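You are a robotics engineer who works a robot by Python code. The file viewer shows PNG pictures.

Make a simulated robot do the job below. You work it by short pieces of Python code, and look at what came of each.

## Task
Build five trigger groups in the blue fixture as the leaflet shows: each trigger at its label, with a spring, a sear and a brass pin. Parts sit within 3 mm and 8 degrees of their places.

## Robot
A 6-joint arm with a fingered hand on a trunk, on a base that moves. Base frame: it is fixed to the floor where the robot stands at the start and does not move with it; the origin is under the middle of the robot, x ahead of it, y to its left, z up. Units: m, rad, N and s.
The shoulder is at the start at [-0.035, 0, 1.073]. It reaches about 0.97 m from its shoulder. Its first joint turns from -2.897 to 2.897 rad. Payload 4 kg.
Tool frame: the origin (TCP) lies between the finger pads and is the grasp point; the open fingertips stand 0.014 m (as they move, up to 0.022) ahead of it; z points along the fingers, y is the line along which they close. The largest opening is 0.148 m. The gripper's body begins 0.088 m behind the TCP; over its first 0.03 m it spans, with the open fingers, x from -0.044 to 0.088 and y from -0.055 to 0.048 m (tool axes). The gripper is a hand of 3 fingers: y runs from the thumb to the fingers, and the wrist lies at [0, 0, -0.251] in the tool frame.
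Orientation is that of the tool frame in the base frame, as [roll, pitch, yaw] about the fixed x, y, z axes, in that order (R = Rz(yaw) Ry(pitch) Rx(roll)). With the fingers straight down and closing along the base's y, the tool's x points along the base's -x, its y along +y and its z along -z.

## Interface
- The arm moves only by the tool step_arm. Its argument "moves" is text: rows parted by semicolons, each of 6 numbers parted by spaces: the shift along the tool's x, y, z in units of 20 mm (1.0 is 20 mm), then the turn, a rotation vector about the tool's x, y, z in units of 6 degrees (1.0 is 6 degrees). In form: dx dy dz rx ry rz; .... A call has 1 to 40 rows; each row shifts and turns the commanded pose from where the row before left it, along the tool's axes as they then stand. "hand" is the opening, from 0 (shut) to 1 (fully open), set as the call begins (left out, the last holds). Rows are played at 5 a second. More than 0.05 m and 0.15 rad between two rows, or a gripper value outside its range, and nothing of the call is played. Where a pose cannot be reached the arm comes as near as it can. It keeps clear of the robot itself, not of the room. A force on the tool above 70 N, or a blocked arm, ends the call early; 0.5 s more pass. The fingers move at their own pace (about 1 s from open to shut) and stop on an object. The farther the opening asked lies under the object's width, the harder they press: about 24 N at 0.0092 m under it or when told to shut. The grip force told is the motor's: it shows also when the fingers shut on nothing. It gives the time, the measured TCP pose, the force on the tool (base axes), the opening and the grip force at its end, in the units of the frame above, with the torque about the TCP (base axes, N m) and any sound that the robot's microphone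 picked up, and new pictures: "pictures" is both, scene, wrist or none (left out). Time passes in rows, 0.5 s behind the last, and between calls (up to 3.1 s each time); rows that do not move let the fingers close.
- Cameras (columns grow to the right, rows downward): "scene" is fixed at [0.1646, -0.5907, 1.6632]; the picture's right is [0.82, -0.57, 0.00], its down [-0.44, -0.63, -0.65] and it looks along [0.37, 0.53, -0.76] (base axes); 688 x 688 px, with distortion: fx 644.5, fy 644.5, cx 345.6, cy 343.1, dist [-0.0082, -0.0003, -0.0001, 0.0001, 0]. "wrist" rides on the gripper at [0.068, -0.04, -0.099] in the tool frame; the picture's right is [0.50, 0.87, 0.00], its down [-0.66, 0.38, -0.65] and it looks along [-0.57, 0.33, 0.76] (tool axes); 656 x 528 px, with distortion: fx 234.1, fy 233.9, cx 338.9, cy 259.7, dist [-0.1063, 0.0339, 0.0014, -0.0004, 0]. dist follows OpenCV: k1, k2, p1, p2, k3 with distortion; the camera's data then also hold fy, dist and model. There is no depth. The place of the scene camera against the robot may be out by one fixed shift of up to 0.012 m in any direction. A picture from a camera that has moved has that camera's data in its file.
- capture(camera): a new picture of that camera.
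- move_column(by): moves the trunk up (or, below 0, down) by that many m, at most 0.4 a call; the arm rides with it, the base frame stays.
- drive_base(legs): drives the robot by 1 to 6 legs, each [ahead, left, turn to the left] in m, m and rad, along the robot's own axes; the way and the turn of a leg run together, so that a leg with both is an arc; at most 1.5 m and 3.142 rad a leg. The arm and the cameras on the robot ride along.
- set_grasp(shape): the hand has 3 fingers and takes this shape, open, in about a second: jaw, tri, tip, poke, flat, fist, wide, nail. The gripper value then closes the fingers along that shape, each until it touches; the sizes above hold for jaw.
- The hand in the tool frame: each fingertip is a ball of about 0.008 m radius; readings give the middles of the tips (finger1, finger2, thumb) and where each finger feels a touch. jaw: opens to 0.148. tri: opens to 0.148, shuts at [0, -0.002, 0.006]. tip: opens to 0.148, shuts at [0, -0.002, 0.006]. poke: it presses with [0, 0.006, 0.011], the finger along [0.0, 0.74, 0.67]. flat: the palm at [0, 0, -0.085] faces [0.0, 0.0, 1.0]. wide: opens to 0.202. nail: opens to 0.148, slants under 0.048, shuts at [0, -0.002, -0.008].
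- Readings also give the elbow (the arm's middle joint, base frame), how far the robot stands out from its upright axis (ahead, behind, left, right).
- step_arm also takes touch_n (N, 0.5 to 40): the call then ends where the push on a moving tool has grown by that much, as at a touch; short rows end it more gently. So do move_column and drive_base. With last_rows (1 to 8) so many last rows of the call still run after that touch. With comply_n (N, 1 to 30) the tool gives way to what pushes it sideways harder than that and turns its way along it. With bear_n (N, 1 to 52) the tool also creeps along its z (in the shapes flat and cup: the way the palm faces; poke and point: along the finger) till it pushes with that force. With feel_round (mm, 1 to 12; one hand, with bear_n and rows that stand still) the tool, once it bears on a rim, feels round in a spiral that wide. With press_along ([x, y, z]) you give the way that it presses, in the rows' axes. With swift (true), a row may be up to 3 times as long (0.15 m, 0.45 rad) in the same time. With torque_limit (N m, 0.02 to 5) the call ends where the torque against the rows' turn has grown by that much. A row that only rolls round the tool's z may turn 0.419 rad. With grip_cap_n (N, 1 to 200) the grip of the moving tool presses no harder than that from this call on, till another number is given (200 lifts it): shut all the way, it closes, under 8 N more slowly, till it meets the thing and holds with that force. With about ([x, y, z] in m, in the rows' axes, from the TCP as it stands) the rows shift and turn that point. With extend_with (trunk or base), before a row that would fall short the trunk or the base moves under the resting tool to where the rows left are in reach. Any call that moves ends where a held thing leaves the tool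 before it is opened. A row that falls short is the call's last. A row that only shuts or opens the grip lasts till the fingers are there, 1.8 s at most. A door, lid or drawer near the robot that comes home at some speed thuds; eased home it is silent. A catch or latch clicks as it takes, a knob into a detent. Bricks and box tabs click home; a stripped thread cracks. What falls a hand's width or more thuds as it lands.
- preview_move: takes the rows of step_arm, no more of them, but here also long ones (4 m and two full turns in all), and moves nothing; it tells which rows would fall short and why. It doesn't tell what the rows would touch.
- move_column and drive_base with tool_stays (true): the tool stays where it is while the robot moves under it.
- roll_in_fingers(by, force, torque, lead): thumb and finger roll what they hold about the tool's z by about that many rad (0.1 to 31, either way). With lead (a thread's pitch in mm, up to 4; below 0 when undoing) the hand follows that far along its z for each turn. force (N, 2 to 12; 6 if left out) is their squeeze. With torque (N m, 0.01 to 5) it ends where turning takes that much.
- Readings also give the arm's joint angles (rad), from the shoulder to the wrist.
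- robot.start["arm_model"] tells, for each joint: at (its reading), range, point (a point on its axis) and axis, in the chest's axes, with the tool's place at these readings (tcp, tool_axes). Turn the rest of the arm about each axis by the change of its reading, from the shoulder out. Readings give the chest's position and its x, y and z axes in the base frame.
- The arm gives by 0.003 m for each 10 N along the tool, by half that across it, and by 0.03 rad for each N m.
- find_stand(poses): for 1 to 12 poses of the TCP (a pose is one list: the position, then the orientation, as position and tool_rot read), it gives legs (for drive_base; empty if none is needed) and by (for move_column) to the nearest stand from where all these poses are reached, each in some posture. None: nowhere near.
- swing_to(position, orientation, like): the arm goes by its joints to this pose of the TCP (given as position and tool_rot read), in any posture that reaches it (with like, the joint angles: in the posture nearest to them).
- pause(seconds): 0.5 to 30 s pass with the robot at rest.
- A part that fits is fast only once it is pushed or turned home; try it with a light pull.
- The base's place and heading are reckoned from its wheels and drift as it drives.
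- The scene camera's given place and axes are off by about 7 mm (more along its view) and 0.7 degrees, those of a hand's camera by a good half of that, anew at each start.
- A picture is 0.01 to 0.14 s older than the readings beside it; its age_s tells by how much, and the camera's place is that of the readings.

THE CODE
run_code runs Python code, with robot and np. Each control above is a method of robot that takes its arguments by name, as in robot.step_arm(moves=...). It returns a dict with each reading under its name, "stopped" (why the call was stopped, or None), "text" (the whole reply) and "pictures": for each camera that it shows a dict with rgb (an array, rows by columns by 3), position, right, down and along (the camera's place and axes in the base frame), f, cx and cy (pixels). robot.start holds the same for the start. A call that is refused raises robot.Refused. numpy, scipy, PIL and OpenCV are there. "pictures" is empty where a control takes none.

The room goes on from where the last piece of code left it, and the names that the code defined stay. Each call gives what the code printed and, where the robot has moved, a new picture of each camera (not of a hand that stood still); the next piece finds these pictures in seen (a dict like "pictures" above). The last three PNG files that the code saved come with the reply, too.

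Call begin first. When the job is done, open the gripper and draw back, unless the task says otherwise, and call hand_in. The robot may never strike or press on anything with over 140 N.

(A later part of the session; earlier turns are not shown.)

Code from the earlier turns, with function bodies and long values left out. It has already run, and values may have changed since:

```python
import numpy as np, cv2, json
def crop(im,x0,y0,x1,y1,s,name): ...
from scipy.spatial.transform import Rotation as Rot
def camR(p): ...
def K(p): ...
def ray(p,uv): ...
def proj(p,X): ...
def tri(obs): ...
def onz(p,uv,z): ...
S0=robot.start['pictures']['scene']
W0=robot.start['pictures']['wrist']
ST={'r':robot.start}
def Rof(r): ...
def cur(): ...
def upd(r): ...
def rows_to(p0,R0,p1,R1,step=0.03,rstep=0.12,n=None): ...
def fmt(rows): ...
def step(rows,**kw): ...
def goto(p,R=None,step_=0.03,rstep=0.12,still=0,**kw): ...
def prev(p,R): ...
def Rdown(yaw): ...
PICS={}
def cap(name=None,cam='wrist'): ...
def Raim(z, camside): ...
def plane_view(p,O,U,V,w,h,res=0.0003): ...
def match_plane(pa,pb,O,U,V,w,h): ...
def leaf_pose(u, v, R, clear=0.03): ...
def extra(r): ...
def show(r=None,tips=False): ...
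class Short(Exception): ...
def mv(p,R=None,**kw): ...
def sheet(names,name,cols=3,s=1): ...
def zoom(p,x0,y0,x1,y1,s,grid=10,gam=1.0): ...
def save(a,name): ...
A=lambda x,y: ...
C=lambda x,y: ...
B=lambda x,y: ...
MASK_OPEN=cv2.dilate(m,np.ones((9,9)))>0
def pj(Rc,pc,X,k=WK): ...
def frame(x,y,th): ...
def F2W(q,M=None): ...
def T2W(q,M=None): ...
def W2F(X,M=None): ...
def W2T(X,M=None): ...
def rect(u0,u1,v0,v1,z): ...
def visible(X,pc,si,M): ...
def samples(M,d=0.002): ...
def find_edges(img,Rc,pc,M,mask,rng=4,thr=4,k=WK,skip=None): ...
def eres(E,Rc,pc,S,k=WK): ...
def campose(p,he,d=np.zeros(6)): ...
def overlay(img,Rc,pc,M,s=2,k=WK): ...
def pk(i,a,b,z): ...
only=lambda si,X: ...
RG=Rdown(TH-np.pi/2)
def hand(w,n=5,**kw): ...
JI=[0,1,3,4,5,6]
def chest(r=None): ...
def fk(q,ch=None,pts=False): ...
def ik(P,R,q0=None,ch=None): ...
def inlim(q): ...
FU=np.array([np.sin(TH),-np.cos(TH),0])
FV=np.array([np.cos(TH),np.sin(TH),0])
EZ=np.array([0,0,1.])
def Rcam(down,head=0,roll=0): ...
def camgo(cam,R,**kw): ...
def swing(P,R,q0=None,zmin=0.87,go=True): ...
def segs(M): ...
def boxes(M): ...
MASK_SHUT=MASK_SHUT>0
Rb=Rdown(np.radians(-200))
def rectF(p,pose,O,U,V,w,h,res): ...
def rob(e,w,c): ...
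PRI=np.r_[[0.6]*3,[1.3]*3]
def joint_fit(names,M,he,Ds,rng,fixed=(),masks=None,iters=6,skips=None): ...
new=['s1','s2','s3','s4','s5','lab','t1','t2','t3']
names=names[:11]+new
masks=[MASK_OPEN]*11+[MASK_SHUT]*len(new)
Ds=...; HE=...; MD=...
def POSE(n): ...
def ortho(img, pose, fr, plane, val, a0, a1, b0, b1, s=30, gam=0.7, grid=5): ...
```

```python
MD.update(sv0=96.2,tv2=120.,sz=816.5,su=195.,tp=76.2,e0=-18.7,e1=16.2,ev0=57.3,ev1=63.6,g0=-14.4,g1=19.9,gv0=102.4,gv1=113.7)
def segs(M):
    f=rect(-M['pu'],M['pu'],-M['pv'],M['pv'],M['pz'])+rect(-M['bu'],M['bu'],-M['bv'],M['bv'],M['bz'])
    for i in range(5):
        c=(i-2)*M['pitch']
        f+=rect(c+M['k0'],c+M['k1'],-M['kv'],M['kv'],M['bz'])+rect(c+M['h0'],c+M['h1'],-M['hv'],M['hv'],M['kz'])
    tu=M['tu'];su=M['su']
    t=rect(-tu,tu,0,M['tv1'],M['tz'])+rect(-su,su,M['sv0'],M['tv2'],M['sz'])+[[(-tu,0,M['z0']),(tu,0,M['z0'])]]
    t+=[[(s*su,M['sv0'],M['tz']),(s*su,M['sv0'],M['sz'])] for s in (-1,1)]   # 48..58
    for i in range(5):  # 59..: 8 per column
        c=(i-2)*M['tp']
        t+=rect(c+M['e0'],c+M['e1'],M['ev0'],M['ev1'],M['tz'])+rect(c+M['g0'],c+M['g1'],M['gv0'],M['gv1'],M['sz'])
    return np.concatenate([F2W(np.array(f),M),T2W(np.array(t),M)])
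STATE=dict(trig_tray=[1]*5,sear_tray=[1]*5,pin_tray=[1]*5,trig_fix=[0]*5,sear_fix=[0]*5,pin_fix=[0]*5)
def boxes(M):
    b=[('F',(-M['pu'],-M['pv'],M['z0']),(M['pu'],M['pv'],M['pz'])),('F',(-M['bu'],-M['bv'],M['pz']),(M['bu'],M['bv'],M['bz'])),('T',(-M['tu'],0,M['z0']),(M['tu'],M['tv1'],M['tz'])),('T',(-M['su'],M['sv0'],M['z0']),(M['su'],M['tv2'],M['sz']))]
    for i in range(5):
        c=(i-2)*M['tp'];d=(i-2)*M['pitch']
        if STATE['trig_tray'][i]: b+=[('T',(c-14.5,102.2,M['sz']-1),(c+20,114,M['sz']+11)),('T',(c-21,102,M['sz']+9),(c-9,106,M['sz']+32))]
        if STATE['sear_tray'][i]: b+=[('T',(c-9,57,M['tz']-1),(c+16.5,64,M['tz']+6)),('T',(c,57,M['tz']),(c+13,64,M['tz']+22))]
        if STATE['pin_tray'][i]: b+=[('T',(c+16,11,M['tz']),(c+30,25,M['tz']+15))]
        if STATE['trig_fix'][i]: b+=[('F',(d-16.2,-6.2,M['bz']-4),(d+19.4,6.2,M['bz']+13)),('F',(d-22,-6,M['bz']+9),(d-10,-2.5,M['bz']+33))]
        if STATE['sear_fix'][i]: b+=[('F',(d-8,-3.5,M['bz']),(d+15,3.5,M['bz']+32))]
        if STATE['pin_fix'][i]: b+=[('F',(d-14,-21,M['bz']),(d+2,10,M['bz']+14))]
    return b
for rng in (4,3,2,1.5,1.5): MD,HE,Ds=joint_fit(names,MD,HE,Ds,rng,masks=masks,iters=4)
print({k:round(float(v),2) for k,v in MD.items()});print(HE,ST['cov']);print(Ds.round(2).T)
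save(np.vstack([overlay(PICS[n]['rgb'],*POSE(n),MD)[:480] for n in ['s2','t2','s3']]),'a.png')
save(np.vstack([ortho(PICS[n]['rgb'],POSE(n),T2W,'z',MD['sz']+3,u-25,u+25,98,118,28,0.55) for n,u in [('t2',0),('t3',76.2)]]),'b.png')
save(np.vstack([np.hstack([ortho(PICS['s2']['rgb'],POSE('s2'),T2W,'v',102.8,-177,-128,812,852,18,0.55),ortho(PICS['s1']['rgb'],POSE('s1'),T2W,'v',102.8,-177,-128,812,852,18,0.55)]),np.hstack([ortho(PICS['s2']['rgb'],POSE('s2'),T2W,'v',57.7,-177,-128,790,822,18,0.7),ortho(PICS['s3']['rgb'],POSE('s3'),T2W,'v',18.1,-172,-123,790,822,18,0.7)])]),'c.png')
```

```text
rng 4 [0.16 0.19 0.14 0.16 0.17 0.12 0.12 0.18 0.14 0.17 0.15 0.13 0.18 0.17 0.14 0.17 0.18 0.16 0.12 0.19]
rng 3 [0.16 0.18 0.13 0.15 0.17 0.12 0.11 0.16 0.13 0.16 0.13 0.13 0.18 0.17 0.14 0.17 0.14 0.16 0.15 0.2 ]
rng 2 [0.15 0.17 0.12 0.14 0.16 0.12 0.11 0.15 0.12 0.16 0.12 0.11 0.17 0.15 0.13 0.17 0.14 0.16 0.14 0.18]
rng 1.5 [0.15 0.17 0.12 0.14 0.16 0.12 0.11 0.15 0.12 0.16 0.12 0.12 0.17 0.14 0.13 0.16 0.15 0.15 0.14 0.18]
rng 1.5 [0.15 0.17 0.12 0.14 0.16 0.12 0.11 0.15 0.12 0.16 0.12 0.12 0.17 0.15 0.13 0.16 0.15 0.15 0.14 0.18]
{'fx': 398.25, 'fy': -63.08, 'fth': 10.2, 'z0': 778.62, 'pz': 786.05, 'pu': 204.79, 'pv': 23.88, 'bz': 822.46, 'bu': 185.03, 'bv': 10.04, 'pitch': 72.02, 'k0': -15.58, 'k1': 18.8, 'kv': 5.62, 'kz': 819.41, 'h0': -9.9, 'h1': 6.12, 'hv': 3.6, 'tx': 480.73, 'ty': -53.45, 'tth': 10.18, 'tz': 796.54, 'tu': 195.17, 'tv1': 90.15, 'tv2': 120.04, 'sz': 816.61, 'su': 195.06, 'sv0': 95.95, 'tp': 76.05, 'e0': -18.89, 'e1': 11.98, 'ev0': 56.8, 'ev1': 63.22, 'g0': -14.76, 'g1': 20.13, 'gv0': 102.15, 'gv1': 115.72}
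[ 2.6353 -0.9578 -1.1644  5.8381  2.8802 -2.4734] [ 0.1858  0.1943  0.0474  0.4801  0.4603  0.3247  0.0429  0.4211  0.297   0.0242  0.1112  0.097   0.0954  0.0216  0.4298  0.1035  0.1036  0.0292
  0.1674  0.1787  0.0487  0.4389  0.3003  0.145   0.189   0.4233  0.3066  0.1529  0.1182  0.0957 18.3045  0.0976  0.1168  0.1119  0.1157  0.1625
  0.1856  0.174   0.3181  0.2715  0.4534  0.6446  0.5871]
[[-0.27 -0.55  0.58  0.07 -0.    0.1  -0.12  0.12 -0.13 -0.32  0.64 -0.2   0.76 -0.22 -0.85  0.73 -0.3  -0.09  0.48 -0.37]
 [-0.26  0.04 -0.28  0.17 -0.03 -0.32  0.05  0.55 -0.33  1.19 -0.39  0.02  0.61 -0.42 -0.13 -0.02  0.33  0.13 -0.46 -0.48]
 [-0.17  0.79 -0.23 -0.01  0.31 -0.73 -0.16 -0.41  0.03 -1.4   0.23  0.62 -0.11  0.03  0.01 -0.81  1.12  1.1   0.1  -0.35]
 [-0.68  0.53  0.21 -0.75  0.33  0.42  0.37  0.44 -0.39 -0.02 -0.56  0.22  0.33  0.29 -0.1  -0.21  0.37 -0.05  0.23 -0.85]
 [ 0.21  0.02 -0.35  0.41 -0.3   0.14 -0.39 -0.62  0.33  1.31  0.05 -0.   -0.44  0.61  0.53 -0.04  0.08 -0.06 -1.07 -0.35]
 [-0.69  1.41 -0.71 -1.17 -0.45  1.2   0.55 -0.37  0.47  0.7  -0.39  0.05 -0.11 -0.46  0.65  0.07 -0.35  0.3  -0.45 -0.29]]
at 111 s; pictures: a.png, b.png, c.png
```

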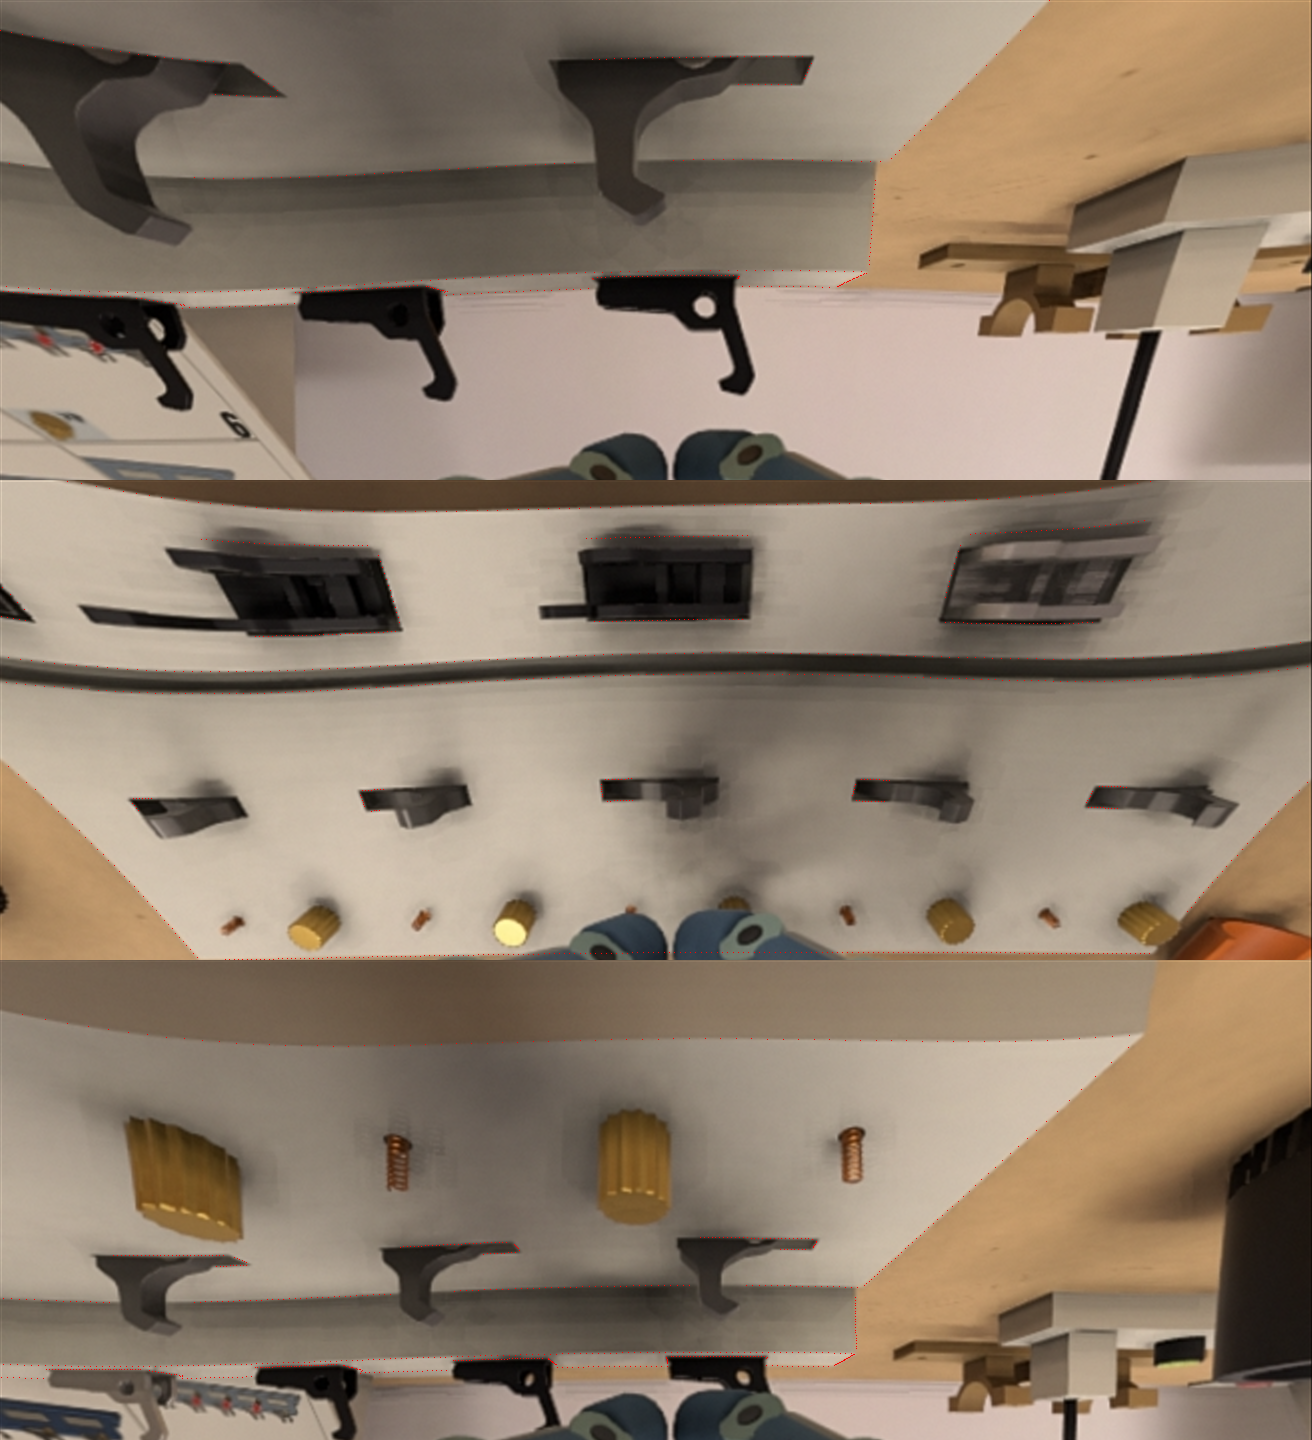

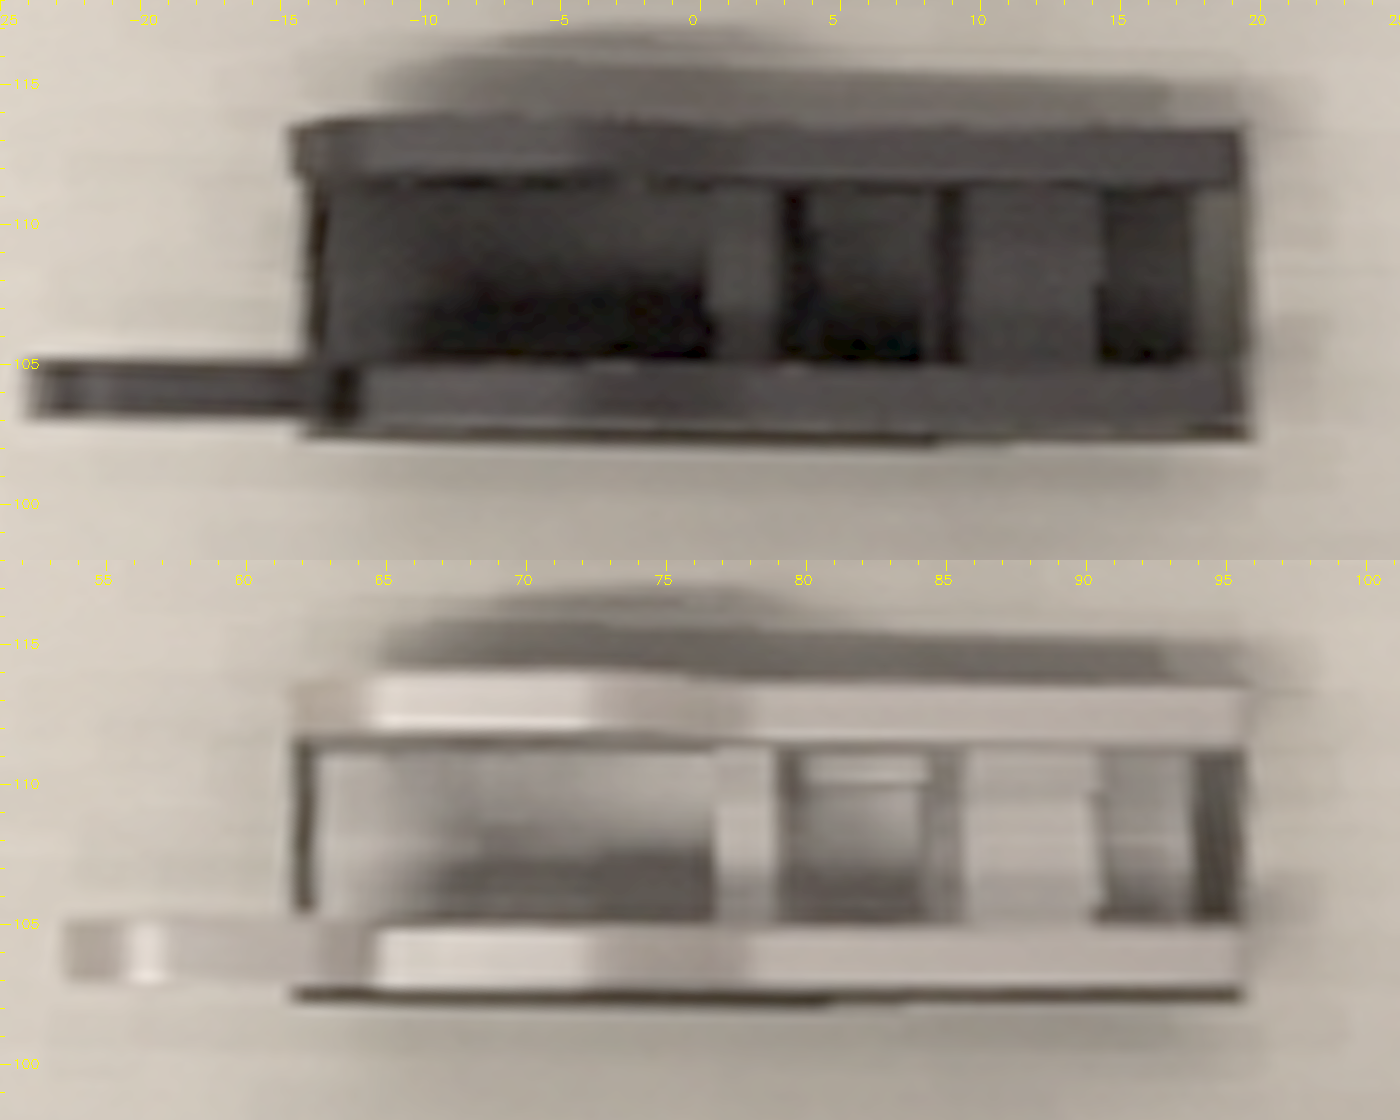

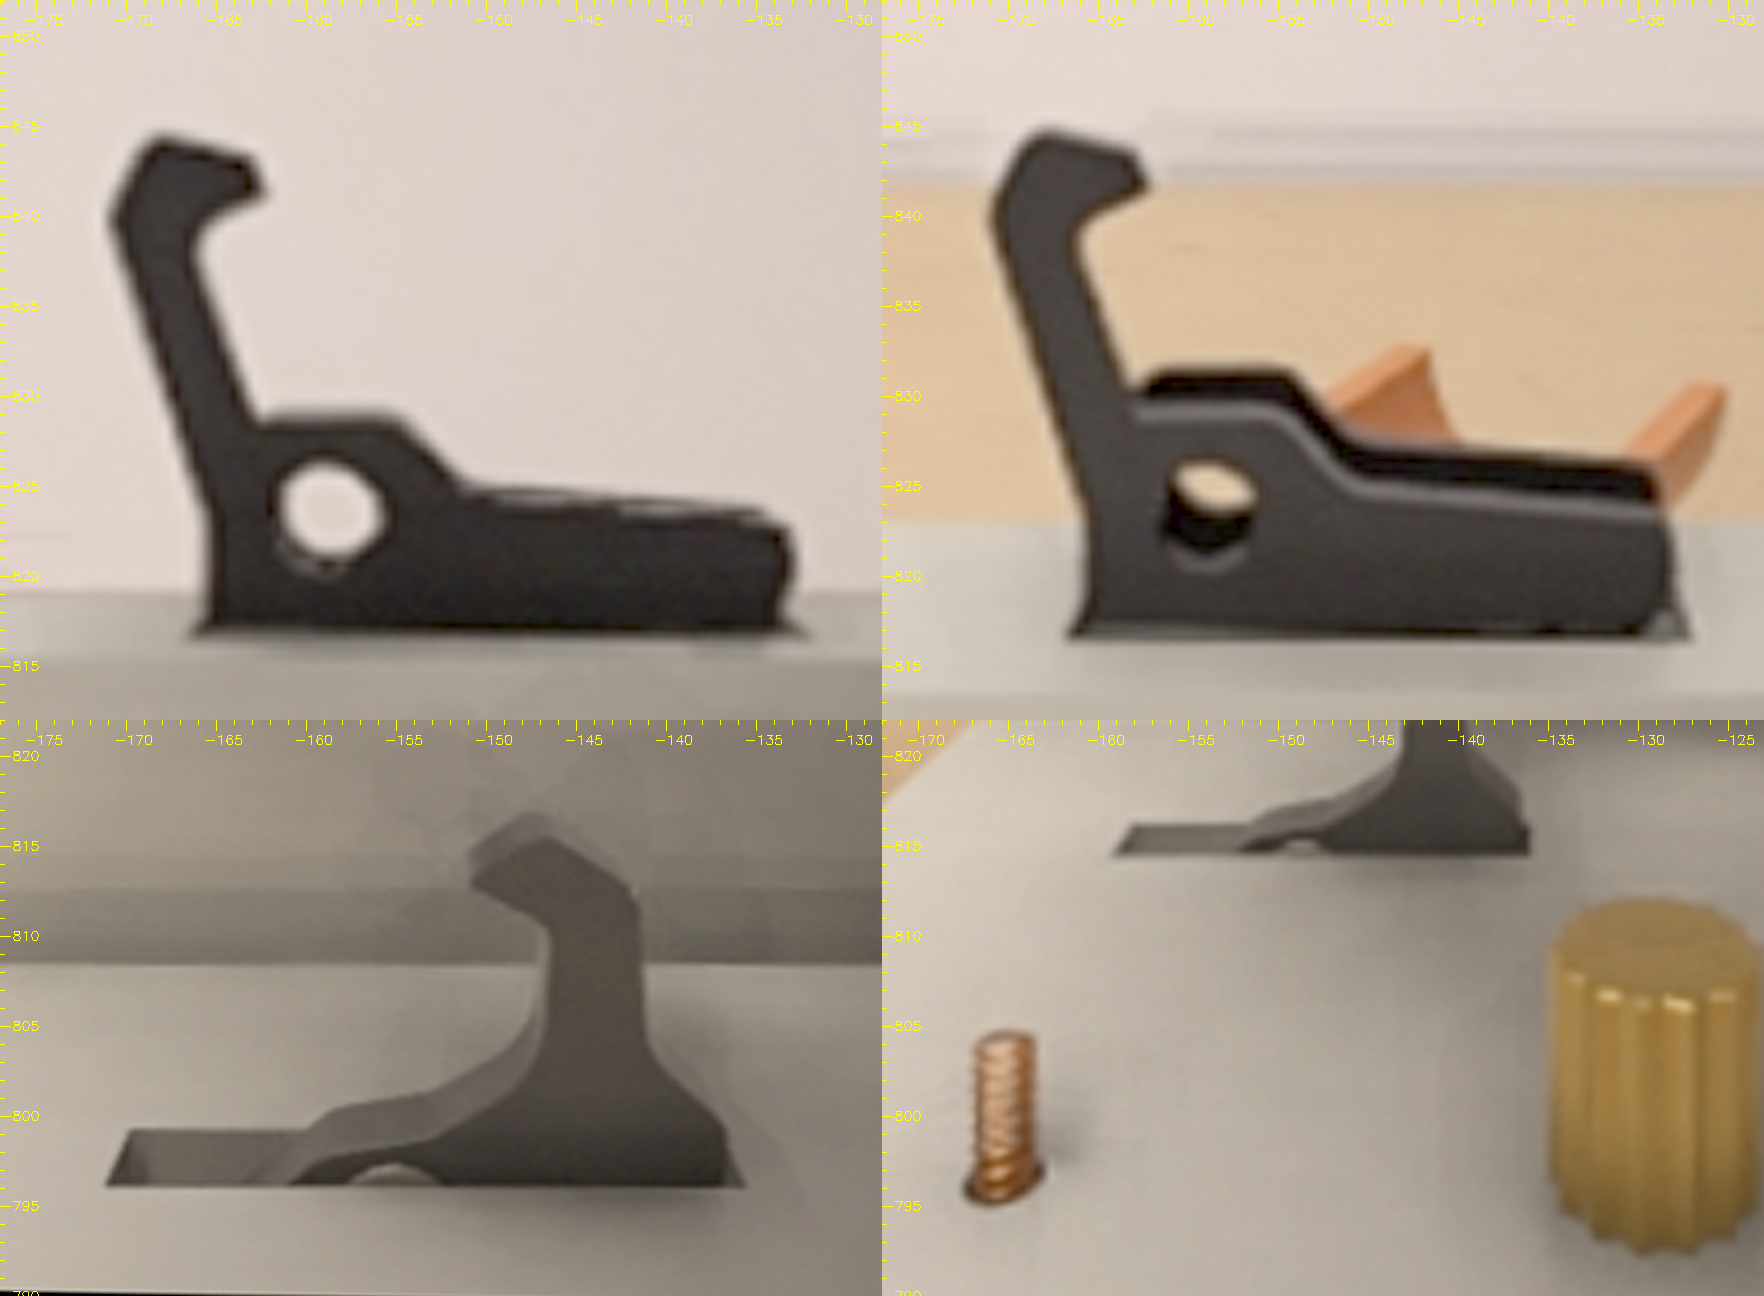

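```python
MD['e1']=16.3;MD['gv1']=113.7;MD['gv0']=102.3;MD['g0']=-14.55;MD['g1']=19.9
mv(T2W((40,10,900)),Rb);mv(T2W((-60,40,900)),Rdown(np.radians(-110)));mv(T2W((-140,60,880)),RG)
ms=[]
for i in range(4):
    r=step([[0.05*(-1)**i,0,0,0,0,0]]+[[0]*6]*3,pictures='wrist');p=r['pictures']['wrist'];P_,R_=cur()
    ms.append(np.r_[R_.T@(p['position']-P_),(camR(p)@R_).ravel()])
ms=np.array(ms);print(ms.mean(0),ms.std(0))
MP=ms[:,:3].mean(0);MR=Rot.from_matrix(ms[:,3:].mean(0).reshape(3,3)).as_matrix()
MRc=Rot.from_rotvec(HE[3:]*1e-3).as_matrix()@MR;MPc=MP+MR.T@HE[:3]*1e-3;print(MPc)
BASE=dict(R=np.eye(3),t=np.zeros(3))   # model world = R*reading + t
def prior_pose(p):
    Rc,pc=campose(p,HE);return Rc@BASE['R'].T,BASE['R']@pc+BASE['t']
def perturb(po,d): return Rot.from_rotvec(d[3:]*1e-3).as_matrix()@po[0],po[1]+po[0].T@d[:3]*1e-3
def localize(p,mask,rngs=(3,2,1.5),pri=PRI,skip=None,po0=None):
    po0=po0 or prior_pose(p);d=np.zeros(6);S=segs(MD)
    def sk(si,X):
        s=(si>=59)&(((si-59)%8==5))&np.array([STATE['trig_tray'][min(4,max(0,(k-59)//8))] for k in si],bool)
        return s if skip is None else s|skip(si,X)
    for rng in rngs:
        E=find_edges(p['rgb'],*perturb(po0,d),MD,mask,rng,skip=sk);c=max(0.25,rng/8)
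        for it in range(5):
            e=eres(E,*perturb(po0,d),S);J=np.array([(eres(E,*perturb(po0,d+0.01*v),S)-e)/0.01 for v in np.eye(6)]).T
            w=(E['w']/0.5)**2/(1+(e/c)**2)*0.3;H=J.T@(J*w[:,None])+np.diag(1/pri**2)
            d=d-np.linalg.solve(H,J.T@(w*e)+d/pri**2)
    po=perturb(po0,d);p['pose']=po;Rt=po[0].T@MRc;Pt=po[1]-Rt@MPc;p['tool']=(Pt,Rt)
    Jt=np.array([((lambda q:q[1]-q[0].T@MRc@MPc)(perturb(po0,d+0.01*v))-Pt)*1e5 for v in np.eye(6)]).T
    p['q']=dict(n=len(e),med=round(float(np.median(np.abs(e))),2),d=d.round(2),sd=np.sqrt(np.diag(Jt@np.linalg.inv(H)@Jt.T)).round(2))
    return Pt,Rt
def rerr(R,R0): return (np.array([FU,FV,EZ])@Rot.from_matrix(R@R0.T).as_rotvec()*1000).round(1)
def look(name=None,mask=None,**kw):
    p=cap(name);localize(p,MASK_SHUT if mask is None else mask,**kw);ST['p']=p;return p
def wrow(d,rv=(0,0,0),R=None):
    R=cur()[1] if R is None else R
    return list(R.T@np.array(d)/0.02)+list(R.T@np.array(rv)/np.radians(6))
UVZ=np.array([FU,FV,EZ])
p=look();print(W2T(p['tool'][0]),rerr(p['tool'][1],RG),p['q'])
for d in [(0,0,0),(0.3,0,0),(0.3,0,0),(0.3,0,0),(-0.3,0,0),(-0.3,0,0),(0,0.3,0),(0,0.3,0),(0,-0.3,0),(0,0,-0.3),(0,0,-0.3),(0,0,0.3),(0,0,0),(2,0,0),(0,0,0)]:
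    a=W2T(p['tool'][0]);step([wrow(np.array(d)@UVZ/1000)]+[[0]*6]*3);p=look()
    print(d,(W2T(p['tool'][0])-a).round(2),rerr(p['tool'][1],RG),'read',(W2T(cur()[0])-W2T(p['tool'][0])).round(2))
```

```text
[ 0.068  -0.04   -0.0977  0.5     0.866  -0.0014 -0.6553  0.3774 -0.6543 -0.5661  0.3282  0.7562] [0.0012 0.0003 0.0011 0.0007 0.0004 0.001  0.0008 0.0002 0.0008 0.0008 0.0013 0.0007]
[ 0.0706 -0.0385 -0.0979]
[-139.2604   63.3634  881.1338] [-2.   1.  -1.2] {'n': 736, 'med': 0.16, 'd': array([ 0.01,  1.25, -1.24,  0.  , -0.59,  1.48]), 'sd': array([0.12, 0.11, 0.14])}
(0, 0, 0) [ 0.   -0.01  0.01] [-2.   1.  -1.3] read [0.76 0.21 0.16]
(0.3, 0, 0) [-0.67 -0.07  0.23] [-0.8  1.1 -1.1] read [-0.45 -1.11 -0.68]
(0.3, 0, 0) [-0.02 -0.   -0.  ] [-0.8  1.  -1.1] read [-0.42 -1.11 -0.68]
(0.3, 0, 0) [ 0.01 -0.01  0.  ] [-0.8  1.  -1.1] read [-0.43 -1.1  -0.68]
(-0.3, 0, 0) [-0.01 -0.    0.  ] [-0.8  1.  -1.1] read [-0.43 -1.1  -0.68]
(-0.3, 0, 0) [-0.14 -0.09 -1.06] [ 0.1 -0.2 -0.8] read [-0.19 -1.02 -0.42]
(0, 0.3, 0) [ 0.   -0.    0.02] [ 0.1 -0.2 -0.8] read [-0.19 -1.02 -0.44]
(0, 0.3, 0) [ 0.01 -0.   -0.01] [ 0.1 -0.2 -0.8] read [-0.2  -1.02 -0.43]
(0, -0.3, 0) [-0.01  0.    0.01] [ 0.1 -0.2 -0.8] read [-0.18 -1.02 -0.44]
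(0, 0, -0.3) [0.01 0.   0.  ] [ 0.1 -0.2 -0.8] read [-0.2  -1.02 -0.44]
(0, 0, -0.3) [-0.01 -0.    0.  ] [ 0.1 -0.2 -0.8] read [-0.19 -1.02 -0.44]
(0, 0, 0.3) [-0.  0. -0.] [ 0.1 -0.2 -0.8] read [-0.19 -1.02 -0.44]
(0, 0, 0) [0.01 0.   0.01] [ 0.1 -0.2 -0.8] read [-0.2  -1.02 -0.45]
(2, 0, 0) [ 1.43  0.14 -0.04] [-1.1  0.2 -0.6] read [ 0.43 -1.02 -0.71]
(0, 0, 0) [-0.   -0.01 -0.01] [-1.2  0.2 -0.6] read [ 0.33 -0.99 -0.7 ]
at 134 s; pictures: scene, wrist
```

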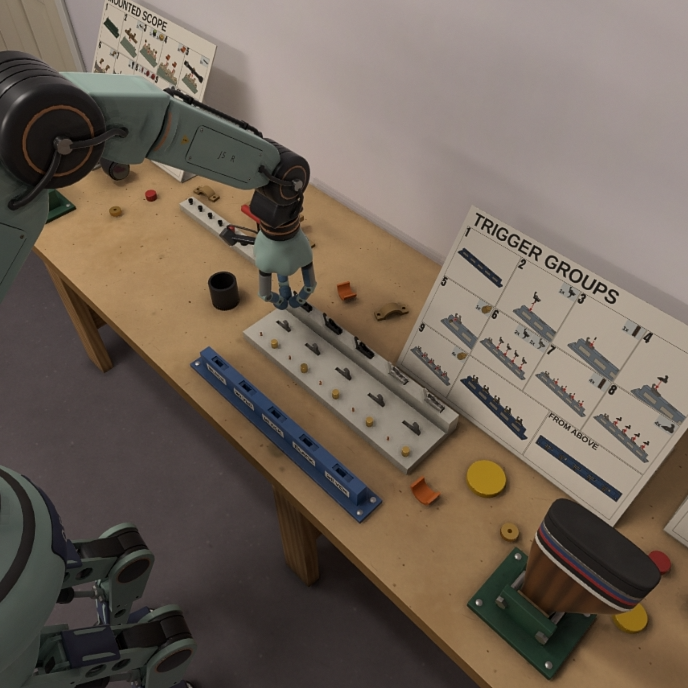

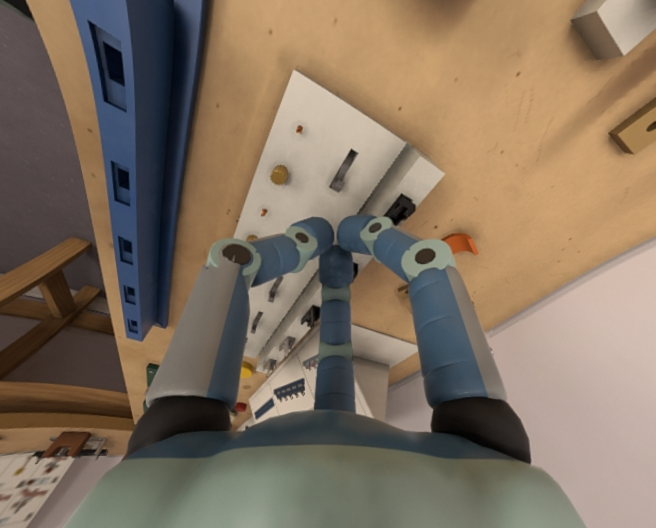

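```python
def qof(p): return ik(*p['tool'])[0][JI]
def sweep(d,n):
    global p
    for i in range(n):
        step([wrow(np.array(d)@UVZ/1000)]+[[0]*6]*2);p=look(rngs=(2,1.5))
        ST['cum']+=np.array(d)
        print(ST['cum'].round(1),(W2T(p['tool'][0])-a0).round(2),'dq',((qof(p)-q0)*1000).round(2),'rd',((np.array(ST['r']['joint angles'])[JI]-qr0)*1000).round(0),(W2T(cur()[0])-a0).round(1))
a0=W2T(p['tool'][0]);q0=qof(p);qr0=np.array(ST['r']['joint angles'])[JI];ST['cum']=np.zeros(3)
sweep((0.3,0,0),12);sweep((-0.3,0,0),12);sweep((0,0.3,0),10);sweep((0,-0.3,0),10)
```

```text
[0.3 0.  0. ] [-0.01  0.01 -0.  ] dq [-0.03 -0.01  0.02 -0.07 -0.06  0.09] rd [0. 0. 0. 0. 0. 0.] [ 0.3 -1.  -0.7]
[0.6 0.  0. ] [ 1.39  0.11 -0.07] dq [ 2.57  0.79 -1.45  0.66  1.42 -2.6 ] rd [ 4.  0.  0.  2.  0. -4.] [ 0.8  0.  -1. ]
[0.9 0.  0. ] [ 1.39  0.12 -0.09] dq [ 2.54  0.83 -1.46  0.58  1.38 -2.57] rd [ 4.  0.  0.  2.  0. -4.] [ 0.8  0.  -1.1]
[1.2 0.  0. ] [ 1.4   0.11 -0.08] dq [ 2.58  0.82 -1.46  0.63  1.42 -2.62] rd [ 4.  0.  0.  2.  0. -4.] [ 0.8  0.  -1. ]
[1.5 0.  0. ] [ 1.4   0.1  -0.08] dq [ 2.59  0.82 -1.46  0.65  1.47 -2.64] rd [ 4.  0.  0.  2.  0. -4.] [ 0.8  0.  -1. ]
[1.8 0.  0. ] [ 1.4   0.1  -0.08] dq [ 2.59  0.81 -1.46  0.67  1.48 -2.67] rd [ 4.  0.  0.  2.  0. -4.] [ 0.8  0.  -1.1]
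[2.1 0.  0. ] [ 2.12 -0.74  0.13] dq [ 4.03 -2.39  3.99  1.19 -2.58 -4.52] rd [ 6. -2.  3.  2. -2. -5.] [ 2.4 -1.6 -1.9]
[2.4 0.  0. ] [ 2.1  -0.76  0.09] dq [ 4.01 -2.32  4.    1.17 -2.54 -4.43] rd [ 6. -2.  3.  2. -2. -5.] [ 2.4 -1.6 -2. ]
[2.7 0.  0. ] [ 2.85 -1.97 -0.07] dq [ 5.3  -3.26  6.37  1.16 -1.32 -4.02] rd [ 6.  0.  0.  2.  0. -7.] [ 2.6 -0.9 -1.9]
[3. 0. 0.] [ 2.81 -1.89  0.01] dq [ 5.28 -3.39  6.33  1.33 -1.45 -4.28] rd [ 6.  0.  0.  2.  0. -5.] [ 2.6 -0.9 -1.8]
[3.3 0.  0. ] [ 2.79 -1.87  0.04] dq [ 5.24 -3.42  6.27  1.28 -1.42 -4.22] rd [ 6.  0.  0.  2.  0. -5.] [ 2.6 -0.9 -1.8]
[3.6 0.  0. ] [3.49 0.4  0.11] dq [ 6.05 -0.62  0.5   0.22 -2.33 -6.13] rd [ 7.  1. -4.  2.  1. -7.] [ 4.4 -0.5  0.6]
[3.3 0.  0. ] [3.47 0.47 0.17] dq [ 5.99 -0.73  0.49  0.14 -2.49 -6.09] rd [ 7.  1. -4.  2.  1. -7.] [ 4.4 -0.5  0.7]
[3. 0. 0.] [3.46 0.45 0.16] dq [ 5.97 -0.75  0.57  0.14 -2.55 -6.08] rd [ 7.  1. -4.  2.  1. -7.] [ 4.4 -0.5  0.7]
[2.7 0.  0. ] [2.79 0.09 0.09] dq [ 5.11 -0.09 -0.41  1.12  0.19 -5.48] rd [ 6.  0.  0.  2.  0. -5.] [ 3.3 -0.7 -0.3]
[2.4 0.  0. ] [2.79 0.04 0.04] dq [ 5.12 -0.02 -0.39  1.11  0.28 -5.43] rd [ 6.  0.  0.  2.  0. -5.] [ 3.3 -0.8 -0.3]
[2.1 0.  0. ] [2.8  0.04 0.04] dq [ 5.14  0.01 -0.45  1.13  0.36 -5.48] rd [ 6.  0.  0.  2.  0. -5.] [ 3.3 -0.8 -0.3]
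[1.8 0.  0. ] [ 1.33 -0.05  0.13] dq [ 2.29 -0.82  1.02  0.07 -1.09 -2.39] rd [ 4.  0.  0.  2.  0. -4.] [ 2.2 -0.8 -1.1]
[1.5 0.  0. ] [1.82 0.29 0.78] dq [ 2.92 -1.17 -0.58 -0.43  0.62 -2.71] rd [ 4.  0. -2.  2.  1. -4.] [ 2.7 -0.6  1. ]
[1.2 0.  0. ] [1.63 0.26 0.69] dq [ 2.56 -1.19 -0.23 -0.57  0.17 -2.34] rd [ 4.  0. -2.  2.  1. -4.] [ 2.5 -0.6  1. ]
[0.9 0.  0. ] [ 1.68  0.22 -0.24] dq [ 2.99 -0.15  0.96  0.23 -2.62 -3.21] rd [ 4.  1. -2.  2.  0. -4.] [ 1.8  0.2 -0.5]
[0.6 0.  0. ] [ 0.94 -0.31 -0.31] dq [ 1.55 -0.7   2.36 -0.29 -2.52 -1.16] rd [ 2.  0.  2.  0. -2. -2.] [ 1.5 -0.9 -1.6]
[0.3 0.  0. ] [ 0.95 -0.37 -0.34] dq [ 1.61 -0.67  2.42 -0.19 -2.42 -1.25] rd [ 2.  0.  2.  0. -2. -2.] [ 1.6 -0.9 -1.6]
[-0.  0.  0.] [ 0.54  0.05 -0.32] dq [ 0.8   0.33  0.42 -0.45 -1.22 -0.34] rd [ 2.  1.  0.  0.  0. -2.] [ 1.1 -0.5 -1.6]
[-0.   0.3  0. ] [ 0.58  0.05 -0.27] dq [ 0.89  0.18  0.53 -0.4  -1.31 -0.47] rd [ 2.  1.  0.  0. -2. -2.] [ 1.1 -0.5 -1.5]
[-0.   0.6  0. ] [ 0.59  0.05 -0.29] dq [ 0.9   0.25  0.47 -0.38 -1.27 -0.44] rd [ 2.  1.  0.  0. -2. -2.] [ 1.1 -0.5 -1.5]
[-0.   0.9  0. ] [ 0.59  0.05 -0.28] dq [ 0.91  0.2   0.53 -0.38 -1.35 -0.45] rd [ 2.  1.  0.  0. -2. -2.] [ 1.1 -0.5 -1.5]
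[-0.   1.2  0. ] [ 0.67  0.63 -0.2 ] dq [ 1.1   0.88 -1.08 -0.16 -1.31 -0.84] rd [ 2.  3. -4.  0.  1. -2.] [ 1.1 -0.5 -0.2]
[-0.   1.5  0. ] [ 0.67  0.64 -0.16] dq [ 1.11  0.81 -1.08 -0.14 -1.31 -0.84] rd [ 2.  3. -4.  0.  1. -2.] [ 1.1 -0.4 -0.1]
[-0.   1.8  0. ] [ 0.67  0.64 -0.17] dq [ 1.1   0.79 -1.01 -0.18 -1.38 -0.85] rd [ 2.  3. -4.  0.  1. -2.] [ 1.1 -0.4 -0.1]
[-0.   2.1  0. ] [-0.01  1.38 -0.05] dq [ 0.37  2.83 -5.38  1.27  1.9  -0.95] rd [ 0.  5. -7.  0.  1.  0.] [ 0.4  0.5 -0.5]
[-0.   2.4  0. ] [-0.06  0.33  1.15] dq [ 0.96 -1.43 -1.26  3.54  1.96 -0.75] rd [ 0.  5. -7.  0.  1.  0.] [ 0.4  0.5 -0.4]
[-0.   2.7  0. ] [-0.08  0.42  1.18] dq [ 0.92 -1.31 -1.62  3.5   2.13 -0.69] rd [ 0.  5. -7.  0.  1.  0.] [ 0.4  0.5 -0.4]
[-0.  3.  0.] [-0.11  2.21 -0.12] dq [-0.29  4.74 -8.88 -0.17  3.45  0.31] rd [  0.   7. -11.   0.   5.   0.] [ 1.   2.  -0.7]
[-0.   2.7  0. ] [-0.08  2.24 -0.07] dq [-0.22  4.74 -9.03 -0.08  3.59  0.27] rd [  0.   5. -11.   0.   3.   0.] [ 1.   2.1 -0.7]
[-0.   2.4  0. ] [-0.09  2.22 -0.07] dq [-0.24  4.65 -8.86 -0.1   3.41  0.27] rd [  0.   5. -11.   0.   3.   0.] [ 1.   2.1 -0.7]
[-0.   2.1  0. ] [-0.09  2.22 -0.07] dq [-0.24  4.62 -8.83 -0.08  3.39  0.26] rd [  0.   5. -11.   0.   3.   0.] [ 1.   2.1 -0.7]
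[-0.   1.8  0. ] [ 0.65 -0.57  0.01] dq [ 0.91 -1.5   2.85 -0.71 -1.69  2.29] rd [ 2.  3. -7.  0.  3. -2.] [ 0.6  0.7 -0.7]
[-0.   1.5  0. ] [ 0.63 -0.58 -0.03] dq [ 0.9  -1.35  2.71 -0.66 -1.52  2.22] rd [ 2.  5. -7.  0.  3. -2.] [ 0.6  0.7 -0.8]
[-0.   1.2  0. ] [ 0.64 -0.58 -0.04] dq [ 0.9  -1.32  2.66 -0.66 -1.48  2.16] rd [ 2.  5. -7.  0.  3. -2.] [ 0.6  0.7 -0.8]
[-0.   0.9  0. ] [ 0.64 -0.59 -0.02] dq [ 0.9  -1.37  2.69 -0.66 -1.45  2.22] rd [ 2.  5. -7.  0.  3. -2.] [ 0.6  0.7 -0.8]
[-0.   0.6  0. ] [ 0.61  0.68 -0.02] dq [ 0.94  0.7  -1.34 -0.32 -0.89 -0.71] rd [ 2.  1. -4.  0.  0. -2.] [ 1.4  0.2 -0. ]
[-0.   0.3  0. ] [ 0.6   0.67 -0.08] dq [ 0.93  0.81 -1.37 -0.32 -0.87 -0.72] rd [ 2.  3. -4.  0.  1. -2.] [ 1.4  0.2 -0. ]
[-0. -0.  0.] [ 0.61  0.68 -0.06] dq [ 0.94  0.82 -1.44 -0.3  -0.81 -0.75] rd [ 2.  3. -4.  0.  1. -2.] [ 1.4  0.2 -0. ]
at 165 s; pictures: scene, wrist
```

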